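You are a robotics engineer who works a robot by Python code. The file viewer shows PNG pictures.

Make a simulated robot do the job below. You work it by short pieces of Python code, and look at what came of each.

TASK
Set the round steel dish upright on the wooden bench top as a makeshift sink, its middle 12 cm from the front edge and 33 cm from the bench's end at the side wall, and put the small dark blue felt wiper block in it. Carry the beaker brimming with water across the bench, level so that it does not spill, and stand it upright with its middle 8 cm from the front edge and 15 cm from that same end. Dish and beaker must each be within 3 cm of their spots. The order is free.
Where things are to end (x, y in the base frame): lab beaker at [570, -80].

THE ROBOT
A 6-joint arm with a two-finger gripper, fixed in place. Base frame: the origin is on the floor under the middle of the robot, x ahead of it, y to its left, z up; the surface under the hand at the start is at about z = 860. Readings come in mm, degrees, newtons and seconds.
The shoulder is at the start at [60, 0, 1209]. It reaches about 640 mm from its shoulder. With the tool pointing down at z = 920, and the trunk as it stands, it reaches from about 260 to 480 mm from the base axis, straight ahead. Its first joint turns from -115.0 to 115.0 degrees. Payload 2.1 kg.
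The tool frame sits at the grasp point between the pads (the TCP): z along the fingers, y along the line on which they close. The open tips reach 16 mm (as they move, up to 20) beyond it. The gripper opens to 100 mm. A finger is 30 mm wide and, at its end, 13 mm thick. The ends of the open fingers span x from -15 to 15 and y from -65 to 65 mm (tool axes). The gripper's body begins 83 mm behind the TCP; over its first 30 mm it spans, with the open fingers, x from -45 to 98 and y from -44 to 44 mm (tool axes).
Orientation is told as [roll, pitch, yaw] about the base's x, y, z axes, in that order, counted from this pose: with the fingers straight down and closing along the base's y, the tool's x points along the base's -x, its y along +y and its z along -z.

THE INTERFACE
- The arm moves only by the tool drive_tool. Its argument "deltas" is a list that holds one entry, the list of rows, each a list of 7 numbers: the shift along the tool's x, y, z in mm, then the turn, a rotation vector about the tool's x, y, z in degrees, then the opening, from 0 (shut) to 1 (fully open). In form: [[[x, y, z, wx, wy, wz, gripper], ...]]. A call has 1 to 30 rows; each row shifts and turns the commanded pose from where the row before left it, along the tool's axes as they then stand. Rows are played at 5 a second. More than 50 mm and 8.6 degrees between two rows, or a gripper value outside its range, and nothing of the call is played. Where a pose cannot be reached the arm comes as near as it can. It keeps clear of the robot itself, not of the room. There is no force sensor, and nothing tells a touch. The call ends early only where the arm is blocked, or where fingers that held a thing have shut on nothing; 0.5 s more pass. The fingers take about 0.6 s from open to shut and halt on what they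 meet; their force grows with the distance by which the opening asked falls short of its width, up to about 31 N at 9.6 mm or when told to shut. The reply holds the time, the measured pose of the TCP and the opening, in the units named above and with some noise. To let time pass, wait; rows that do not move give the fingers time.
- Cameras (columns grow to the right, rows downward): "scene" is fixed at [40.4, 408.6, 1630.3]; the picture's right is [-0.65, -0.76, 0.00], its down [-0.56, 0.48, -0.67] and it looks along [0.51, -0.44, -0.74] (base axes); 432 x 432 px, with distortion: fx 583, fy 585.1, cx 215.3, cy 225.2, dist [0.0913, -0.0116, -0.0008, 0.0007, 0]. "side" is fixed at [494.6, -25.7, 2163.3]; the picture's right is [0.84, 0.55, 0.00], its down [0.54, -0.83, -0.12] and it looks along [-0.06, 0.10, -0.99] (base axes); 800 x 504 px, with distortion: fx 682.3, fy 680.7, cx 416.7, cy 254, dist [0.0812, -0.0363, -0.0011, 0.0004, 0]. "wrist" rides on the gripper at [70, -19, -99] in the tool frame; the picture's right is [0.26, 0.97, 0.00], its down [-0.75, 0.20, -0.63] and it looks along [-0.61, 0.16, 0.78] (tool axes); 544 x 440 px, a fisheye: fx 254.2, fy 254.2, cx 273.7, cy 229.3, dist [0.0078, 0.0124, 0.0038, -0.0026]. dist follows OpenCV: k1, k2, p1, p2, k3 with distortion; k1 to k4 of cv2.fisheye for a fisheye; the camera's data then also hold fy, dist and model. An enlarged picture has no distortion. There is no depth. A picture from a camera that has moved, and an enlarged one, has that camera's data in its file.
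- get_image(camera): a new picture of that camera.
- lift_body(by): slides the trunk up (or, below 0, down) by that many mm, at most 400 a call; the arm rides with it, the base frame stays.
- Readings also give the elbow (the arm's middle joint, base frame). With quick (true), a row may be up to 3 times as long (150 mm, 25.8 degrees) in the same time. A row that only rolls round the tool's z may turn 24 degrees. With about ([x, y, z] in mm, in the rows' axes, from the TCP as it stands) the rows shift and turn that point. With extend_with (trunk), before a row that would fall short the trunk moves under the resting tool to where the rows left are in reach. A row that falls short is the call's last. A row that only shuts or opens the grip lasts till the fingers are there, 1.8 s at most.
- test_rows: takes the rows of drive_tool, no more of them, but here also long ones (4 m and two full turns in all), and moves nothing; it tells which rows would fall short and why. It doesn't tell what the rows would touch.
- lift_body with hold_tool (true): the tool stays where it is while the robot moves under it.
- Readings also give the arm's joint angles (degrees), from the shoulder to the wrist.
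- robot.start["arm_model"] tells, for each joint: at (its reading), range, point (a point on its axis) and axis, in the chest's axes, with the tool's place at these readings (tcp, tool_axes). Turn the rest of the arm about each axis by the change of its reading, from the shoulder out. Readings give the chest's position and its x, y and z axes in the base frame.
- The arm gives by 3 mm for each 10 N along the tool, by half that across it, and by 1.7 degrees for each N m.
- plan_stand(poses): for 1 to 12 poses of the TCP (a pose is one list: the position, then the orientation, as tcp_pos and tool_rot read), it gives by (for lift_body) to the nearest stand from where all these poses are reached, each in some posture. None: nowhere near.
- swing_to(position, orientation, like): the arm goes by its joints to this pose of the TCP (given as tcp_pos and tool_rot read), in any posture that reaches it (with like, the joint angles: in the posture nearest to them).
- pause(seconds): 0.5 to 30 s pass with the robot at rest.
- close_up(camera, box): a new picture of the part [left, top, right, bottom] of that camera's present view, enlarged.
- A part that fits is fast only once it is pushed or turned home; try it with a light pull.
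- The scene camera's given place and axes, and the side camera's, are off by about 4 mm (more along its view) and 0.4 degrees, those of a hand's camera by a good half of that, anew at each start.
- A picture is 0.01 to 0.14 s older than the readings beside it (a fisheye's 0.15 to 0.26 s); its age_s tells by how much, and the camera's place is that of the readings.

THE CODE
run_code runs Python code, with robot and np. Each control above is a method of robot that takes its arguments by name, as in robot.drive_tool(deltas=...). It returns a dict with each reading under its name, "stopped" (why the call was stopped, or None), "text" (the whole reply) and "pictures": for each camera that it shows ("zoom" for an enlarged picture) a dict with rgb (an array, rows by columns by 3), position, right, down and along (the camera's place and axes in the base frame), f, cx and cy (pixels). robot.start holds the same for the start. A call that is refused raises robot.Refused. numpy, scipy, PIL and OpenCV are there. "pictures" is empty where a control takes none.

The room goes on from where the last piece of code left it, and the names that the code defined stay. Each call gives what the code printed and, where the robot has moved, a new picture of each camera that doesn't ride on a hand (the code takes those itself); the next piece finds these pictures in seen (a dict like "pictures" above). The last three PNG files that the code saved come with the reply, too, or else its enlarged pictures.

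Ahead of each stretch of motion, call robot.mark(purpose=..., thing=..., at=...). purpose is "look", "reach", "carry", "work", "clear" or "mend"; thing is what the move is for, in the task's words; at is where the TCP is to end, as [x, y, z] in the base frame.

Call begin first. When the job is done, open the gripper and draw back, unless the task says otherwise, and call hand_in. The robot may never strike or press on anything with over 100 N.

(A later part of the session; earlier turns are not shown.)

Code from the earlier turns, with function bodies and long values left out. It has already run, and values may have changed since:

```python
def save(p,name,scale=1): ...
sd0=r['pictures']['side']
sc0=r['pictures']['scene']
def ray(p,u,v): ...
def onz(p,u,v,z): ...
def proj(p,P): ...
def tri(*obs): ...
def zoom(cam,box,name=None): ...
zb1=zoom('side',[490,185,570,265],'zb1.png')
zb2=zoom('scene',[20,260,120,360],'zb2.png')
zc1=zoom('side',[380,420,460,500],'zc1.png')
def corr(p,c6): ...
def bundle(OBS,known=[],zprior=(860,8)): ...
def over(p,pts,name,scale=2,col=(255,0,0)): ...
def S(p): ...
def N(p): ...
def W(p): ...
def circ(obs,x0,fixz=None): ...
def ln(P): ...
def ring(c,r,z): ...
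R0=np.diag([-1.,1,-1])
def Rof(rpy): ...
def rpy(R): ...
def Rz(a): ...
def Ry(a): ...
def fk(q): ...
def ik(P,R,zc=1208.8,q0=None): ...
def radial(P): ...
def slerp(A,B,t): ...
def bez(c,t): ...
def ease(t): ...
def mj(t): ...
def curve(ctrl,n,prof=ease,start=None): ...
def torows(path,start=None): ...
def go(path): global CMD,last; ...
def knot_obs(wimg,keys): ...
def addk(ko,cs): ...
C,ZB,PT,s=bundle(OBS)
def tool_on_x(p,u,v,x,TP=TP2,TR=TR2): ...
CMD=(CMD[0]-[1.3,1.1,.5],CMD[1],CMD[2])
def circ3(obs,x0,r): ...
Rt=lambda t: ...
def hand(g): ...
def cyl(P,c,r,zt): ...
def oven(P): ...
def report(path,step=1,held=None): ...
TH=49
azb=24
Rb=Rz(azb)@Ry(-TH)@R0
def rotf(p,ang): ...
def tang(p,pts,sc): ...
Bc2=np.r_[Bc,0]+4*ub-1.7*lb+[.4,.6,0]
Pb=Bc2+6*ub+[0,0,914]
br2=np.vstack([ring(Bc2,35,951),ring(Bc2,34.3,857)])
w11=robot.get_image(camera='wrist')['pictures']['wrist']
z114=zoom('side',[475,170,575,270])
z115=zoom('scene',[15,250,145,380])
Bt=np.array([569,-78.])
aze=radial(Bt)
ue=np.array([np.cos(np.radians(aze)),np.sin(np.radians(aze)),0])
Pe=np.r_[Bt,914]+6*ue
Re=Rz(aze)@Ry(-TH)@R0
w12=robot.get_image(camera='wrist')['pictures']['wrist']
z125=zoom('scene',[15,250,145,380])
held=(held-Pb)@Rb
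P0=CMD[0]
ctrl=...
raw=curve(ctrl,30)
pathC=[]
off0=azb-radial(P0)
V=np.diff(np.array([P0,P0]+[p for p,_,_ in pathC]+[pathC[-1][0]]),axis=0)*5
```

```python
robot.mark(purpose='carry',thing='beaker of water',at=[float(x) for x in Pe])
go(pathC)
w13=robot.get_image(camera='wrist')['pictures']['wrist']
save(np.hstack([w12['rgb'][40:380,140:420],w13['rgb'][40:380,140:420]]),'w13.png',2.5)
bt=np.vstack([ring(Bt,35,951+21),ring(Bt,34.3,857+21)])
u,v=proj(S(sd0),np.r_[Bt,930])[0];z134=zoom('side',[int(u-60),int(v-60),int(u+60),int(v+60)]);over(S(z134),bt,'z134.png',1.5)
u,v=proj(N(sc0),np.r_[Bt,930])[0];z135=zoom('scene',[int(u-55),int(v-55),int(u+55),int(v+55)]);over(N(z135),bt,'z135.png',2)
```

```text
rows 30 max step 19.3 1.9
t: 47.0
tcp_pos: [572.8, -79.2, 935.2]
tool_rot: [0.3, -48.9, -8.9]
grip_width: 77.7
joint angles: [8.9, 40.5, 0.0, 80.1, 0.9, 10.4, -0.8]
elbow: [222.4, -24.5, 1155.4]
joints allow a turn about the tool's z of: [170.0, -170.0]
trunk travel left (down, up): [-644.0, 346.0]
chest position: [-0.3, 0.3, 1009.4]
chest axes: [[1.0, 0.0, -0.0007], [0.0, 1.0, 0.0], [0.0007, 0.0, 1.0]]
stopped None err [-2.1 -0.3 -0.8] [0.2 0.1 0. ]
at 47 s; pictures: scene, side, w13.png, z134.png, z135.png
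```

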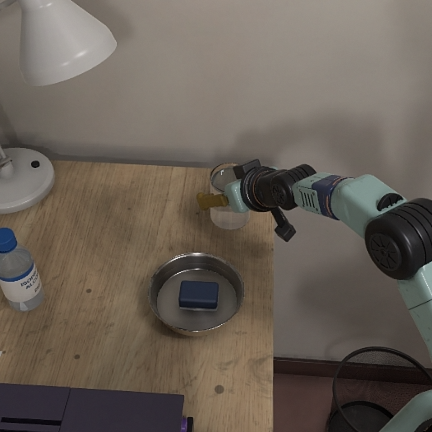

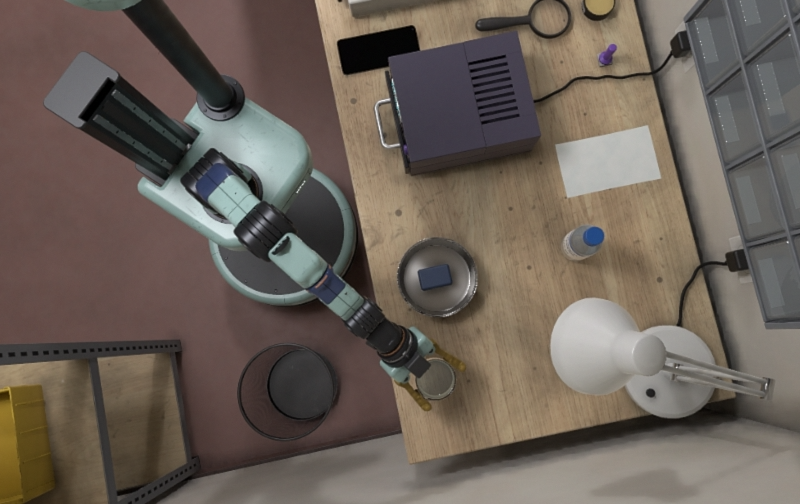

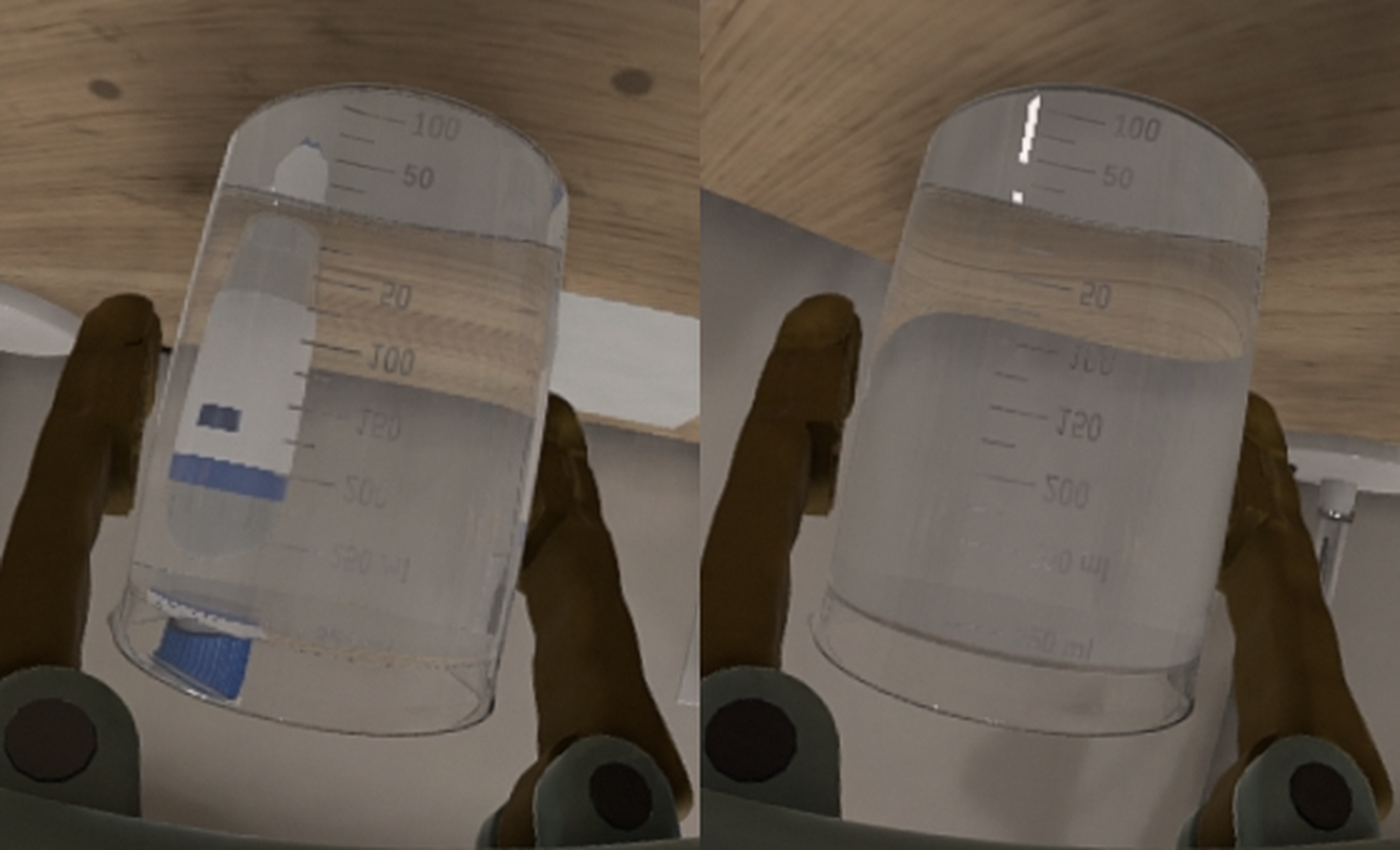

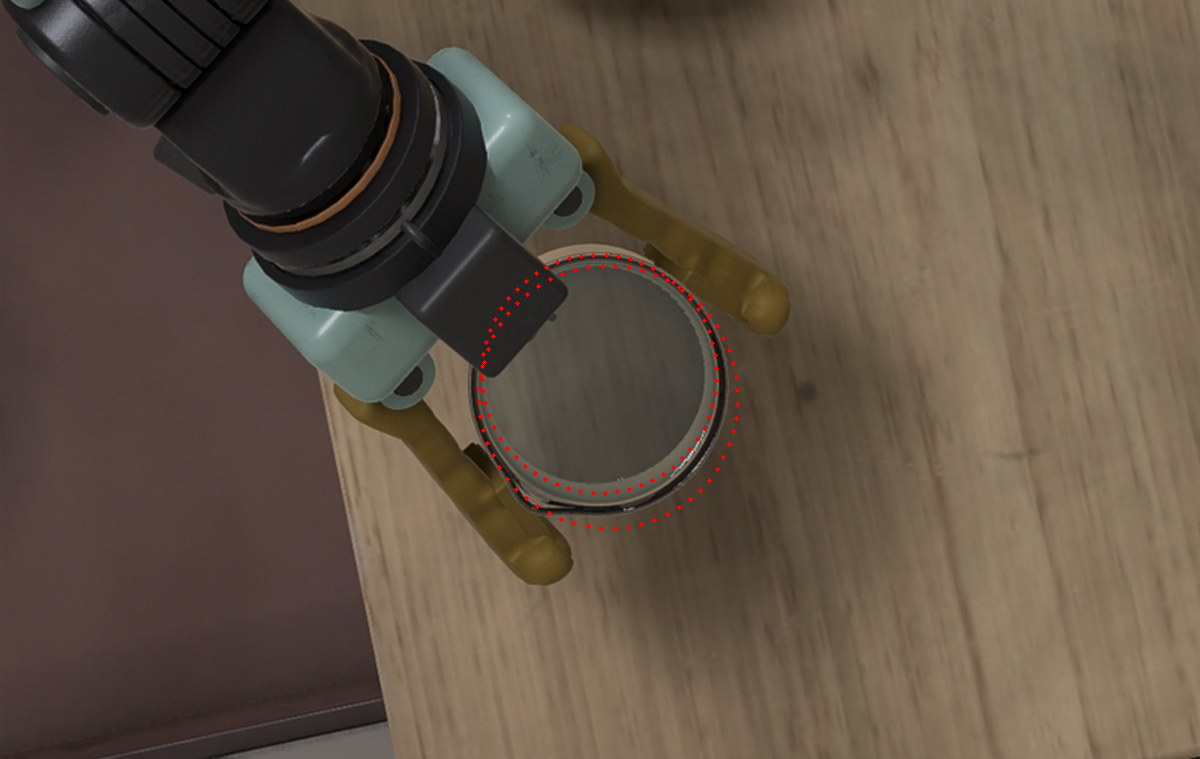

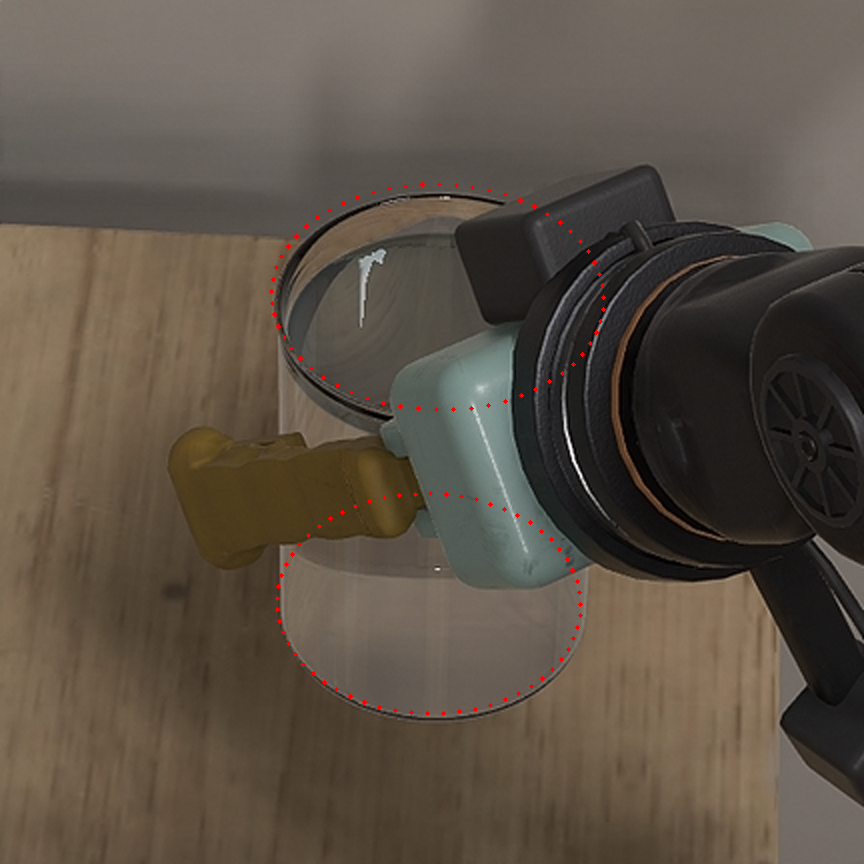

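```python
Pe2=Pe+2*ue+[0,0,-1.0]
robot.mark(purpose='carry',thing='beaker of water',at=[float(x) for x in Pe2])
go(curve([(Pe2,Re,.6)],11,prof=mj))
w14=robot.get_image(camera='wrist')['pictures']['wrist']
save(np.hstack([w11['rgb'][40:380,140:420],w14['rgb'][40:380,140:420]]),'w14.png',2.5)
```

```text
rows 11 max step 3.9 0.0
t: 49.3
tcp_pos: [576.1, -78.7, 913.5]
tool_rot: [0.2, -49.0, -8.9]
grip_width: 77.7
joint angles: [8.9, 43.5, 0.0, 80.9, 1.3, 6.6, -1.2]
elbow: [230.8, -28.1, 1148.9]
joints allow a turn about the tool's z of: [180.0, -180.0]
trunk travel left (down, up): [-644.0, 346.0]
chest position: [-0.5, 0.4, 1009.5]
chest axes: [[1.0, 0.0, -0.0004], [0.0, 1.0, -0.0002], [0.0004, 0.0002, 1.0]]
stopped None err [-0.8  0.5  0.5] [ 0.1 -0.  -0. ]
at 50 s; pictures: scene, side, w14.png
```

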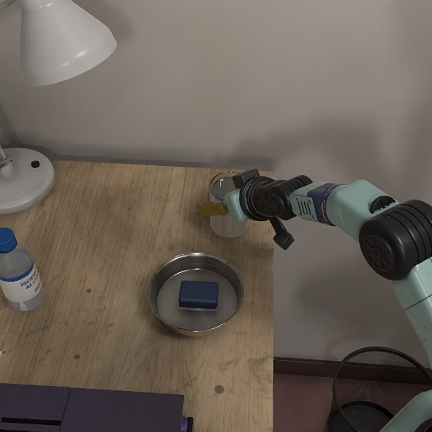

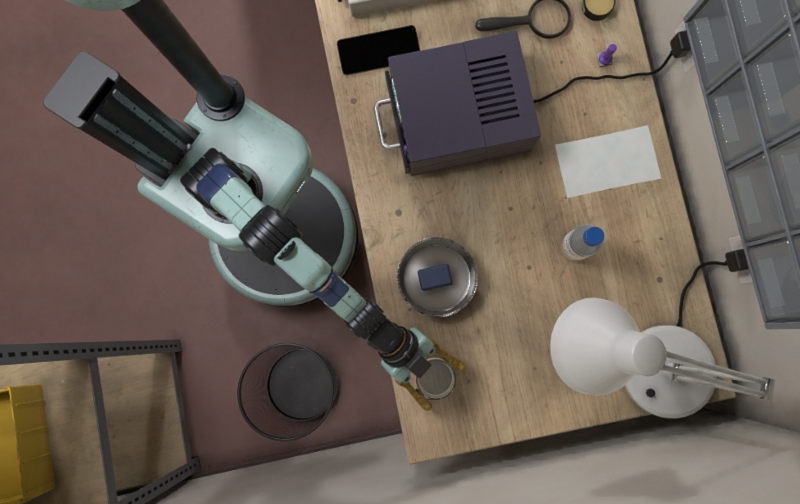

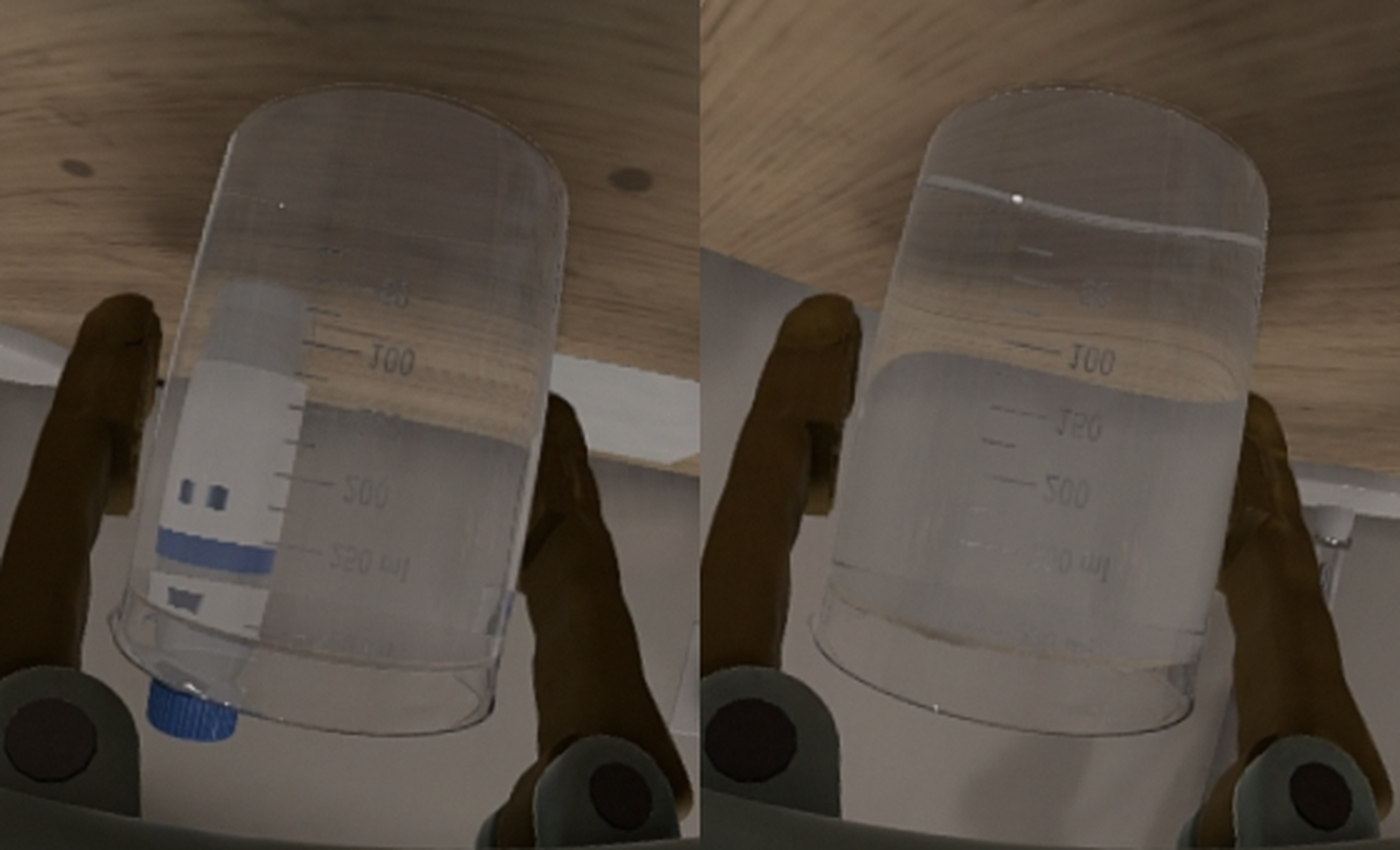

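```python
Pr=Pe2-130*Re[:,2]+[0,0,35]
robot.mark(purpose='clear',thing='beaker of water',at=[float(x) for x in Pr])
go([(Pe2,Re,g) for g in (.74,.82,1.)])
assert last['grip_width']>95
pathR=curve([(Pe2-70*Re[:,2]+[0,0,8],Re,1.),(Pr,Re,1.)],14)
print(robot.test_rows(deltas=[torows(pathR)])['text'])
go(pathR)
zE1=zoom('side',[380,225,500,415]);save(zE1,'zE1.png',2)
u,v=proj(N(sc0),np.r_[Bt,905])[0];zE2=zoom('scene',[int(u-50),int(v-50),int(u+50),int(v+50)]);save(zE2,'zE2.png',2)
wE=robot.get_image(camera='wrist')['pictures']['wrist'];save(wE,'wE.png',2)
```

```text
rows 3 max step 0.0 0.0
t: 51.0
tcp_pos: [575.9, -78.7, 913.0]
tool_rot: [0.2, -48.9, -8.9]
grip_width: 99.3
joint angles: [8.8, 43.7, 0.0, 80.7, 0.9, 6.8, -0.9]
elbow: [230.8, -28.1, 1148.9]
joints allow a turn about the tool's z of: [180.0, -180.0]
trunk travel left (down, up): [-644.0, 346.0]
chest position: [-0.9, 0.4, 1009.4]
chest axes: [[1.0, 0.0, -0.0001], [0.0, 1.0, -0.0001], [0.0001, 0.0001, 1.0]]
stopped None err [-1.   0.5  0. ] [ 0.1  0.1 -0. ]
every row is in reach
rows 14 max step 17.3 0.0
t: 54.2
tcp_pos: [479.6, -65.1, 1033.3]
tool_rot: [0.0, -48.9, -8.9]
grip_width: 99.3
joint angles: [8.8, 7.8, 0.0, 103.2, 0.1, 20.1, 0.0]
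elbow: [119.9, -6.4, 1223.7]
joints allow a turn about the tool's z of: [170.0, -170.0]
trunk travel left (down, up): [-644.0, 346.0]
chest position: [-0.8, 0.4, 1009.4]
chest axes: [[1.0, 0.0, -0.0001], [0.0, 1.0, -0.0001], [0.0001, 0.0001, 1.0]]
stopped None err [-0.3 -0.7  0. ] [ 0.   0.1 -0.2]
at 54 s; pictures: scene, side, zE1.png, zE2.png, wE.png
```

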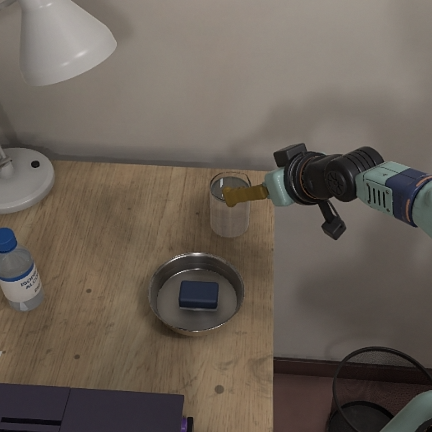

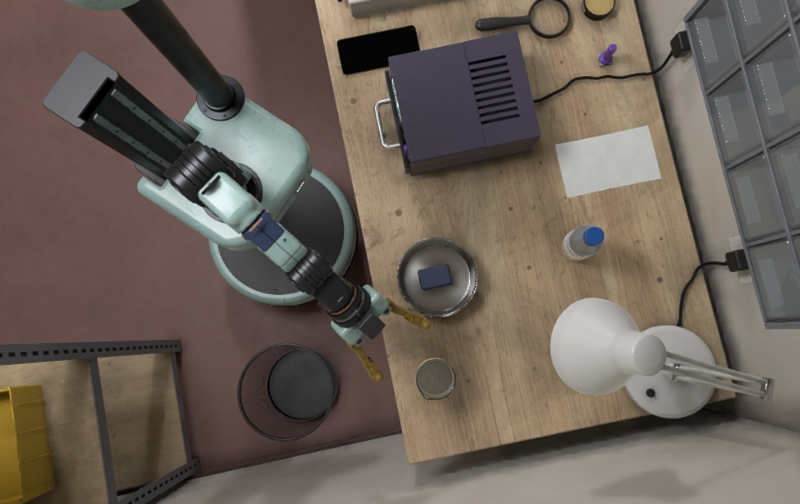

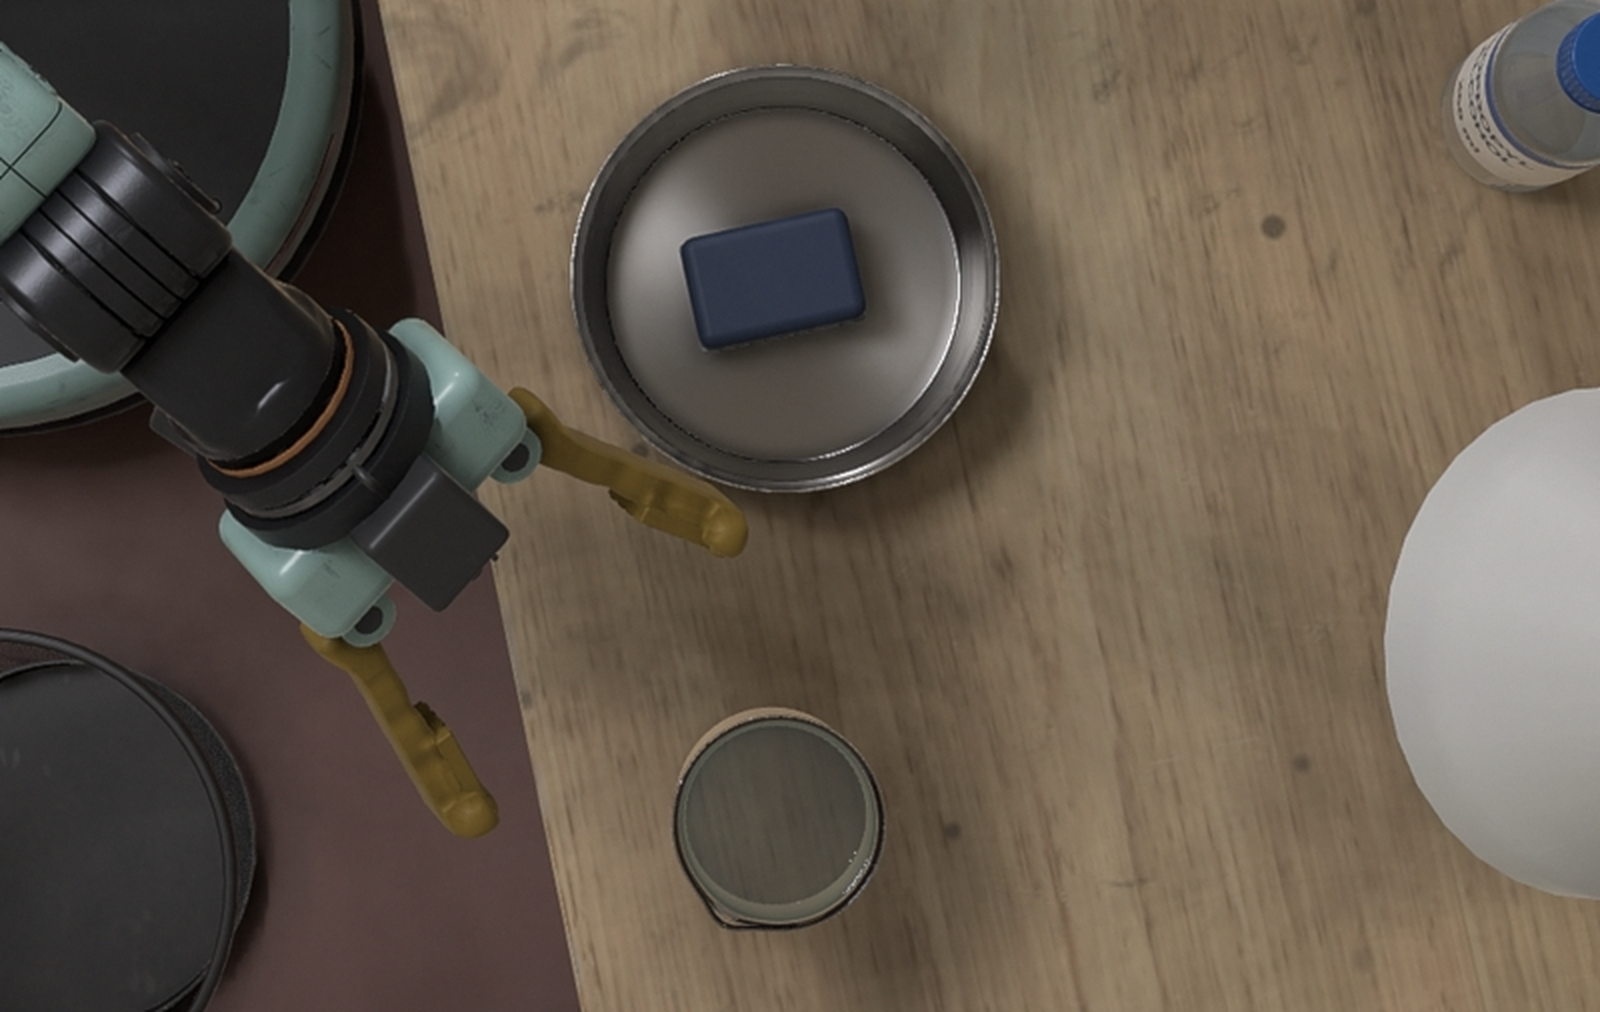

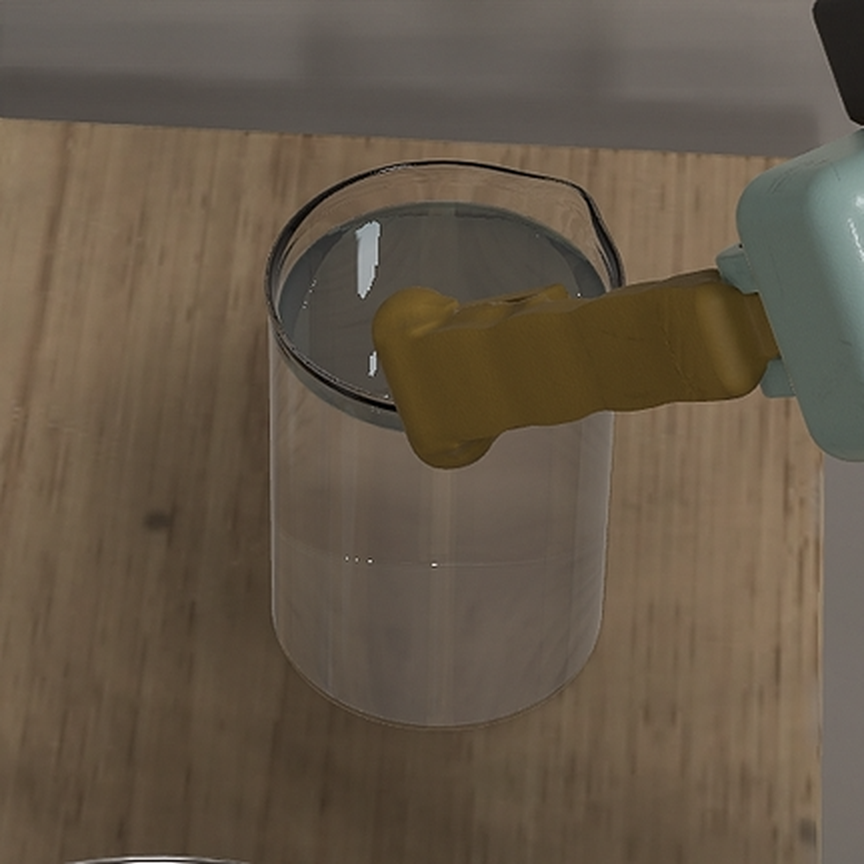

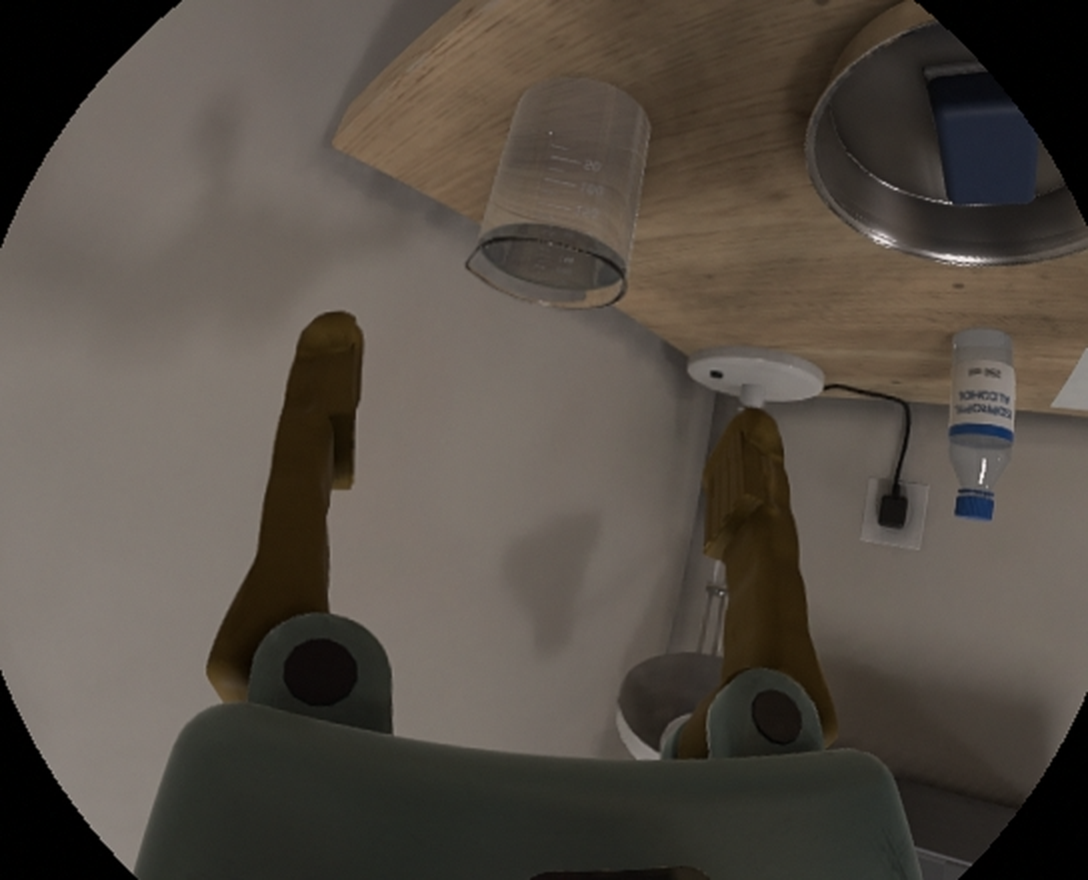

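```python
Kf=onz(S(zc1),331,284,ZB)[:2];e1=onz(S(sd0),315,0,ZB)[:2]-Kf;e1/=np.linalg.norm(e1);e2=np.array([e1[1],-e1[0]])
dd=circ([(S(zE1),[(570,280),(785,64),(1001,280),(785,493),(633,127),(937,127),(937,430)],2)],[468,79,898,75],fixz=898)[0]
bb=circ([(S(zE1),[(673,822),(780,716),(886,822),(790,929),(855,748),(854,897)],2),(N(zE2),[(264,280),(440,158),(330,187),(320,380)],2)],[568,-78,951,35])[0]
ww=circ([(S(zE1),[(780,724),(877,822),(790,918),(682,822)],2),(N(zE2),[(440,202),(330,232),(560,238),(279,310)],2)],[568,-78,941,33])[0]
w_start=circ([(S(zb1),[(400,121),(512,235),(480,160),(470,322)],1),(N(zb2),[(90,175),(200,84),(289,140),(130,108),(260,99)],1)],[560,260,940,35])[0]
for n,c in (('dish',dd),('beaker',bb)): print(n,c,'from front',round((c[:2]-Kf)@e2,1),'from end',round((c[:2]-Kf)@e1,1))
print('water now',ww,'at start',w_start)
```

```text
dish [468.7  78.8 898.   74.9] from front 121.3 from end 327.6
beaker [566.5 -76.5 951.4  35.1] from front 80.1 from end 148.8
water now [566.9 -76.5 942.7  32. ] at start [554.7 250.5 942.4  32.2]
at 54 s; pictures: none, as the robot has not moved
```

Request:
hand_in()

```text
Handed in.
```

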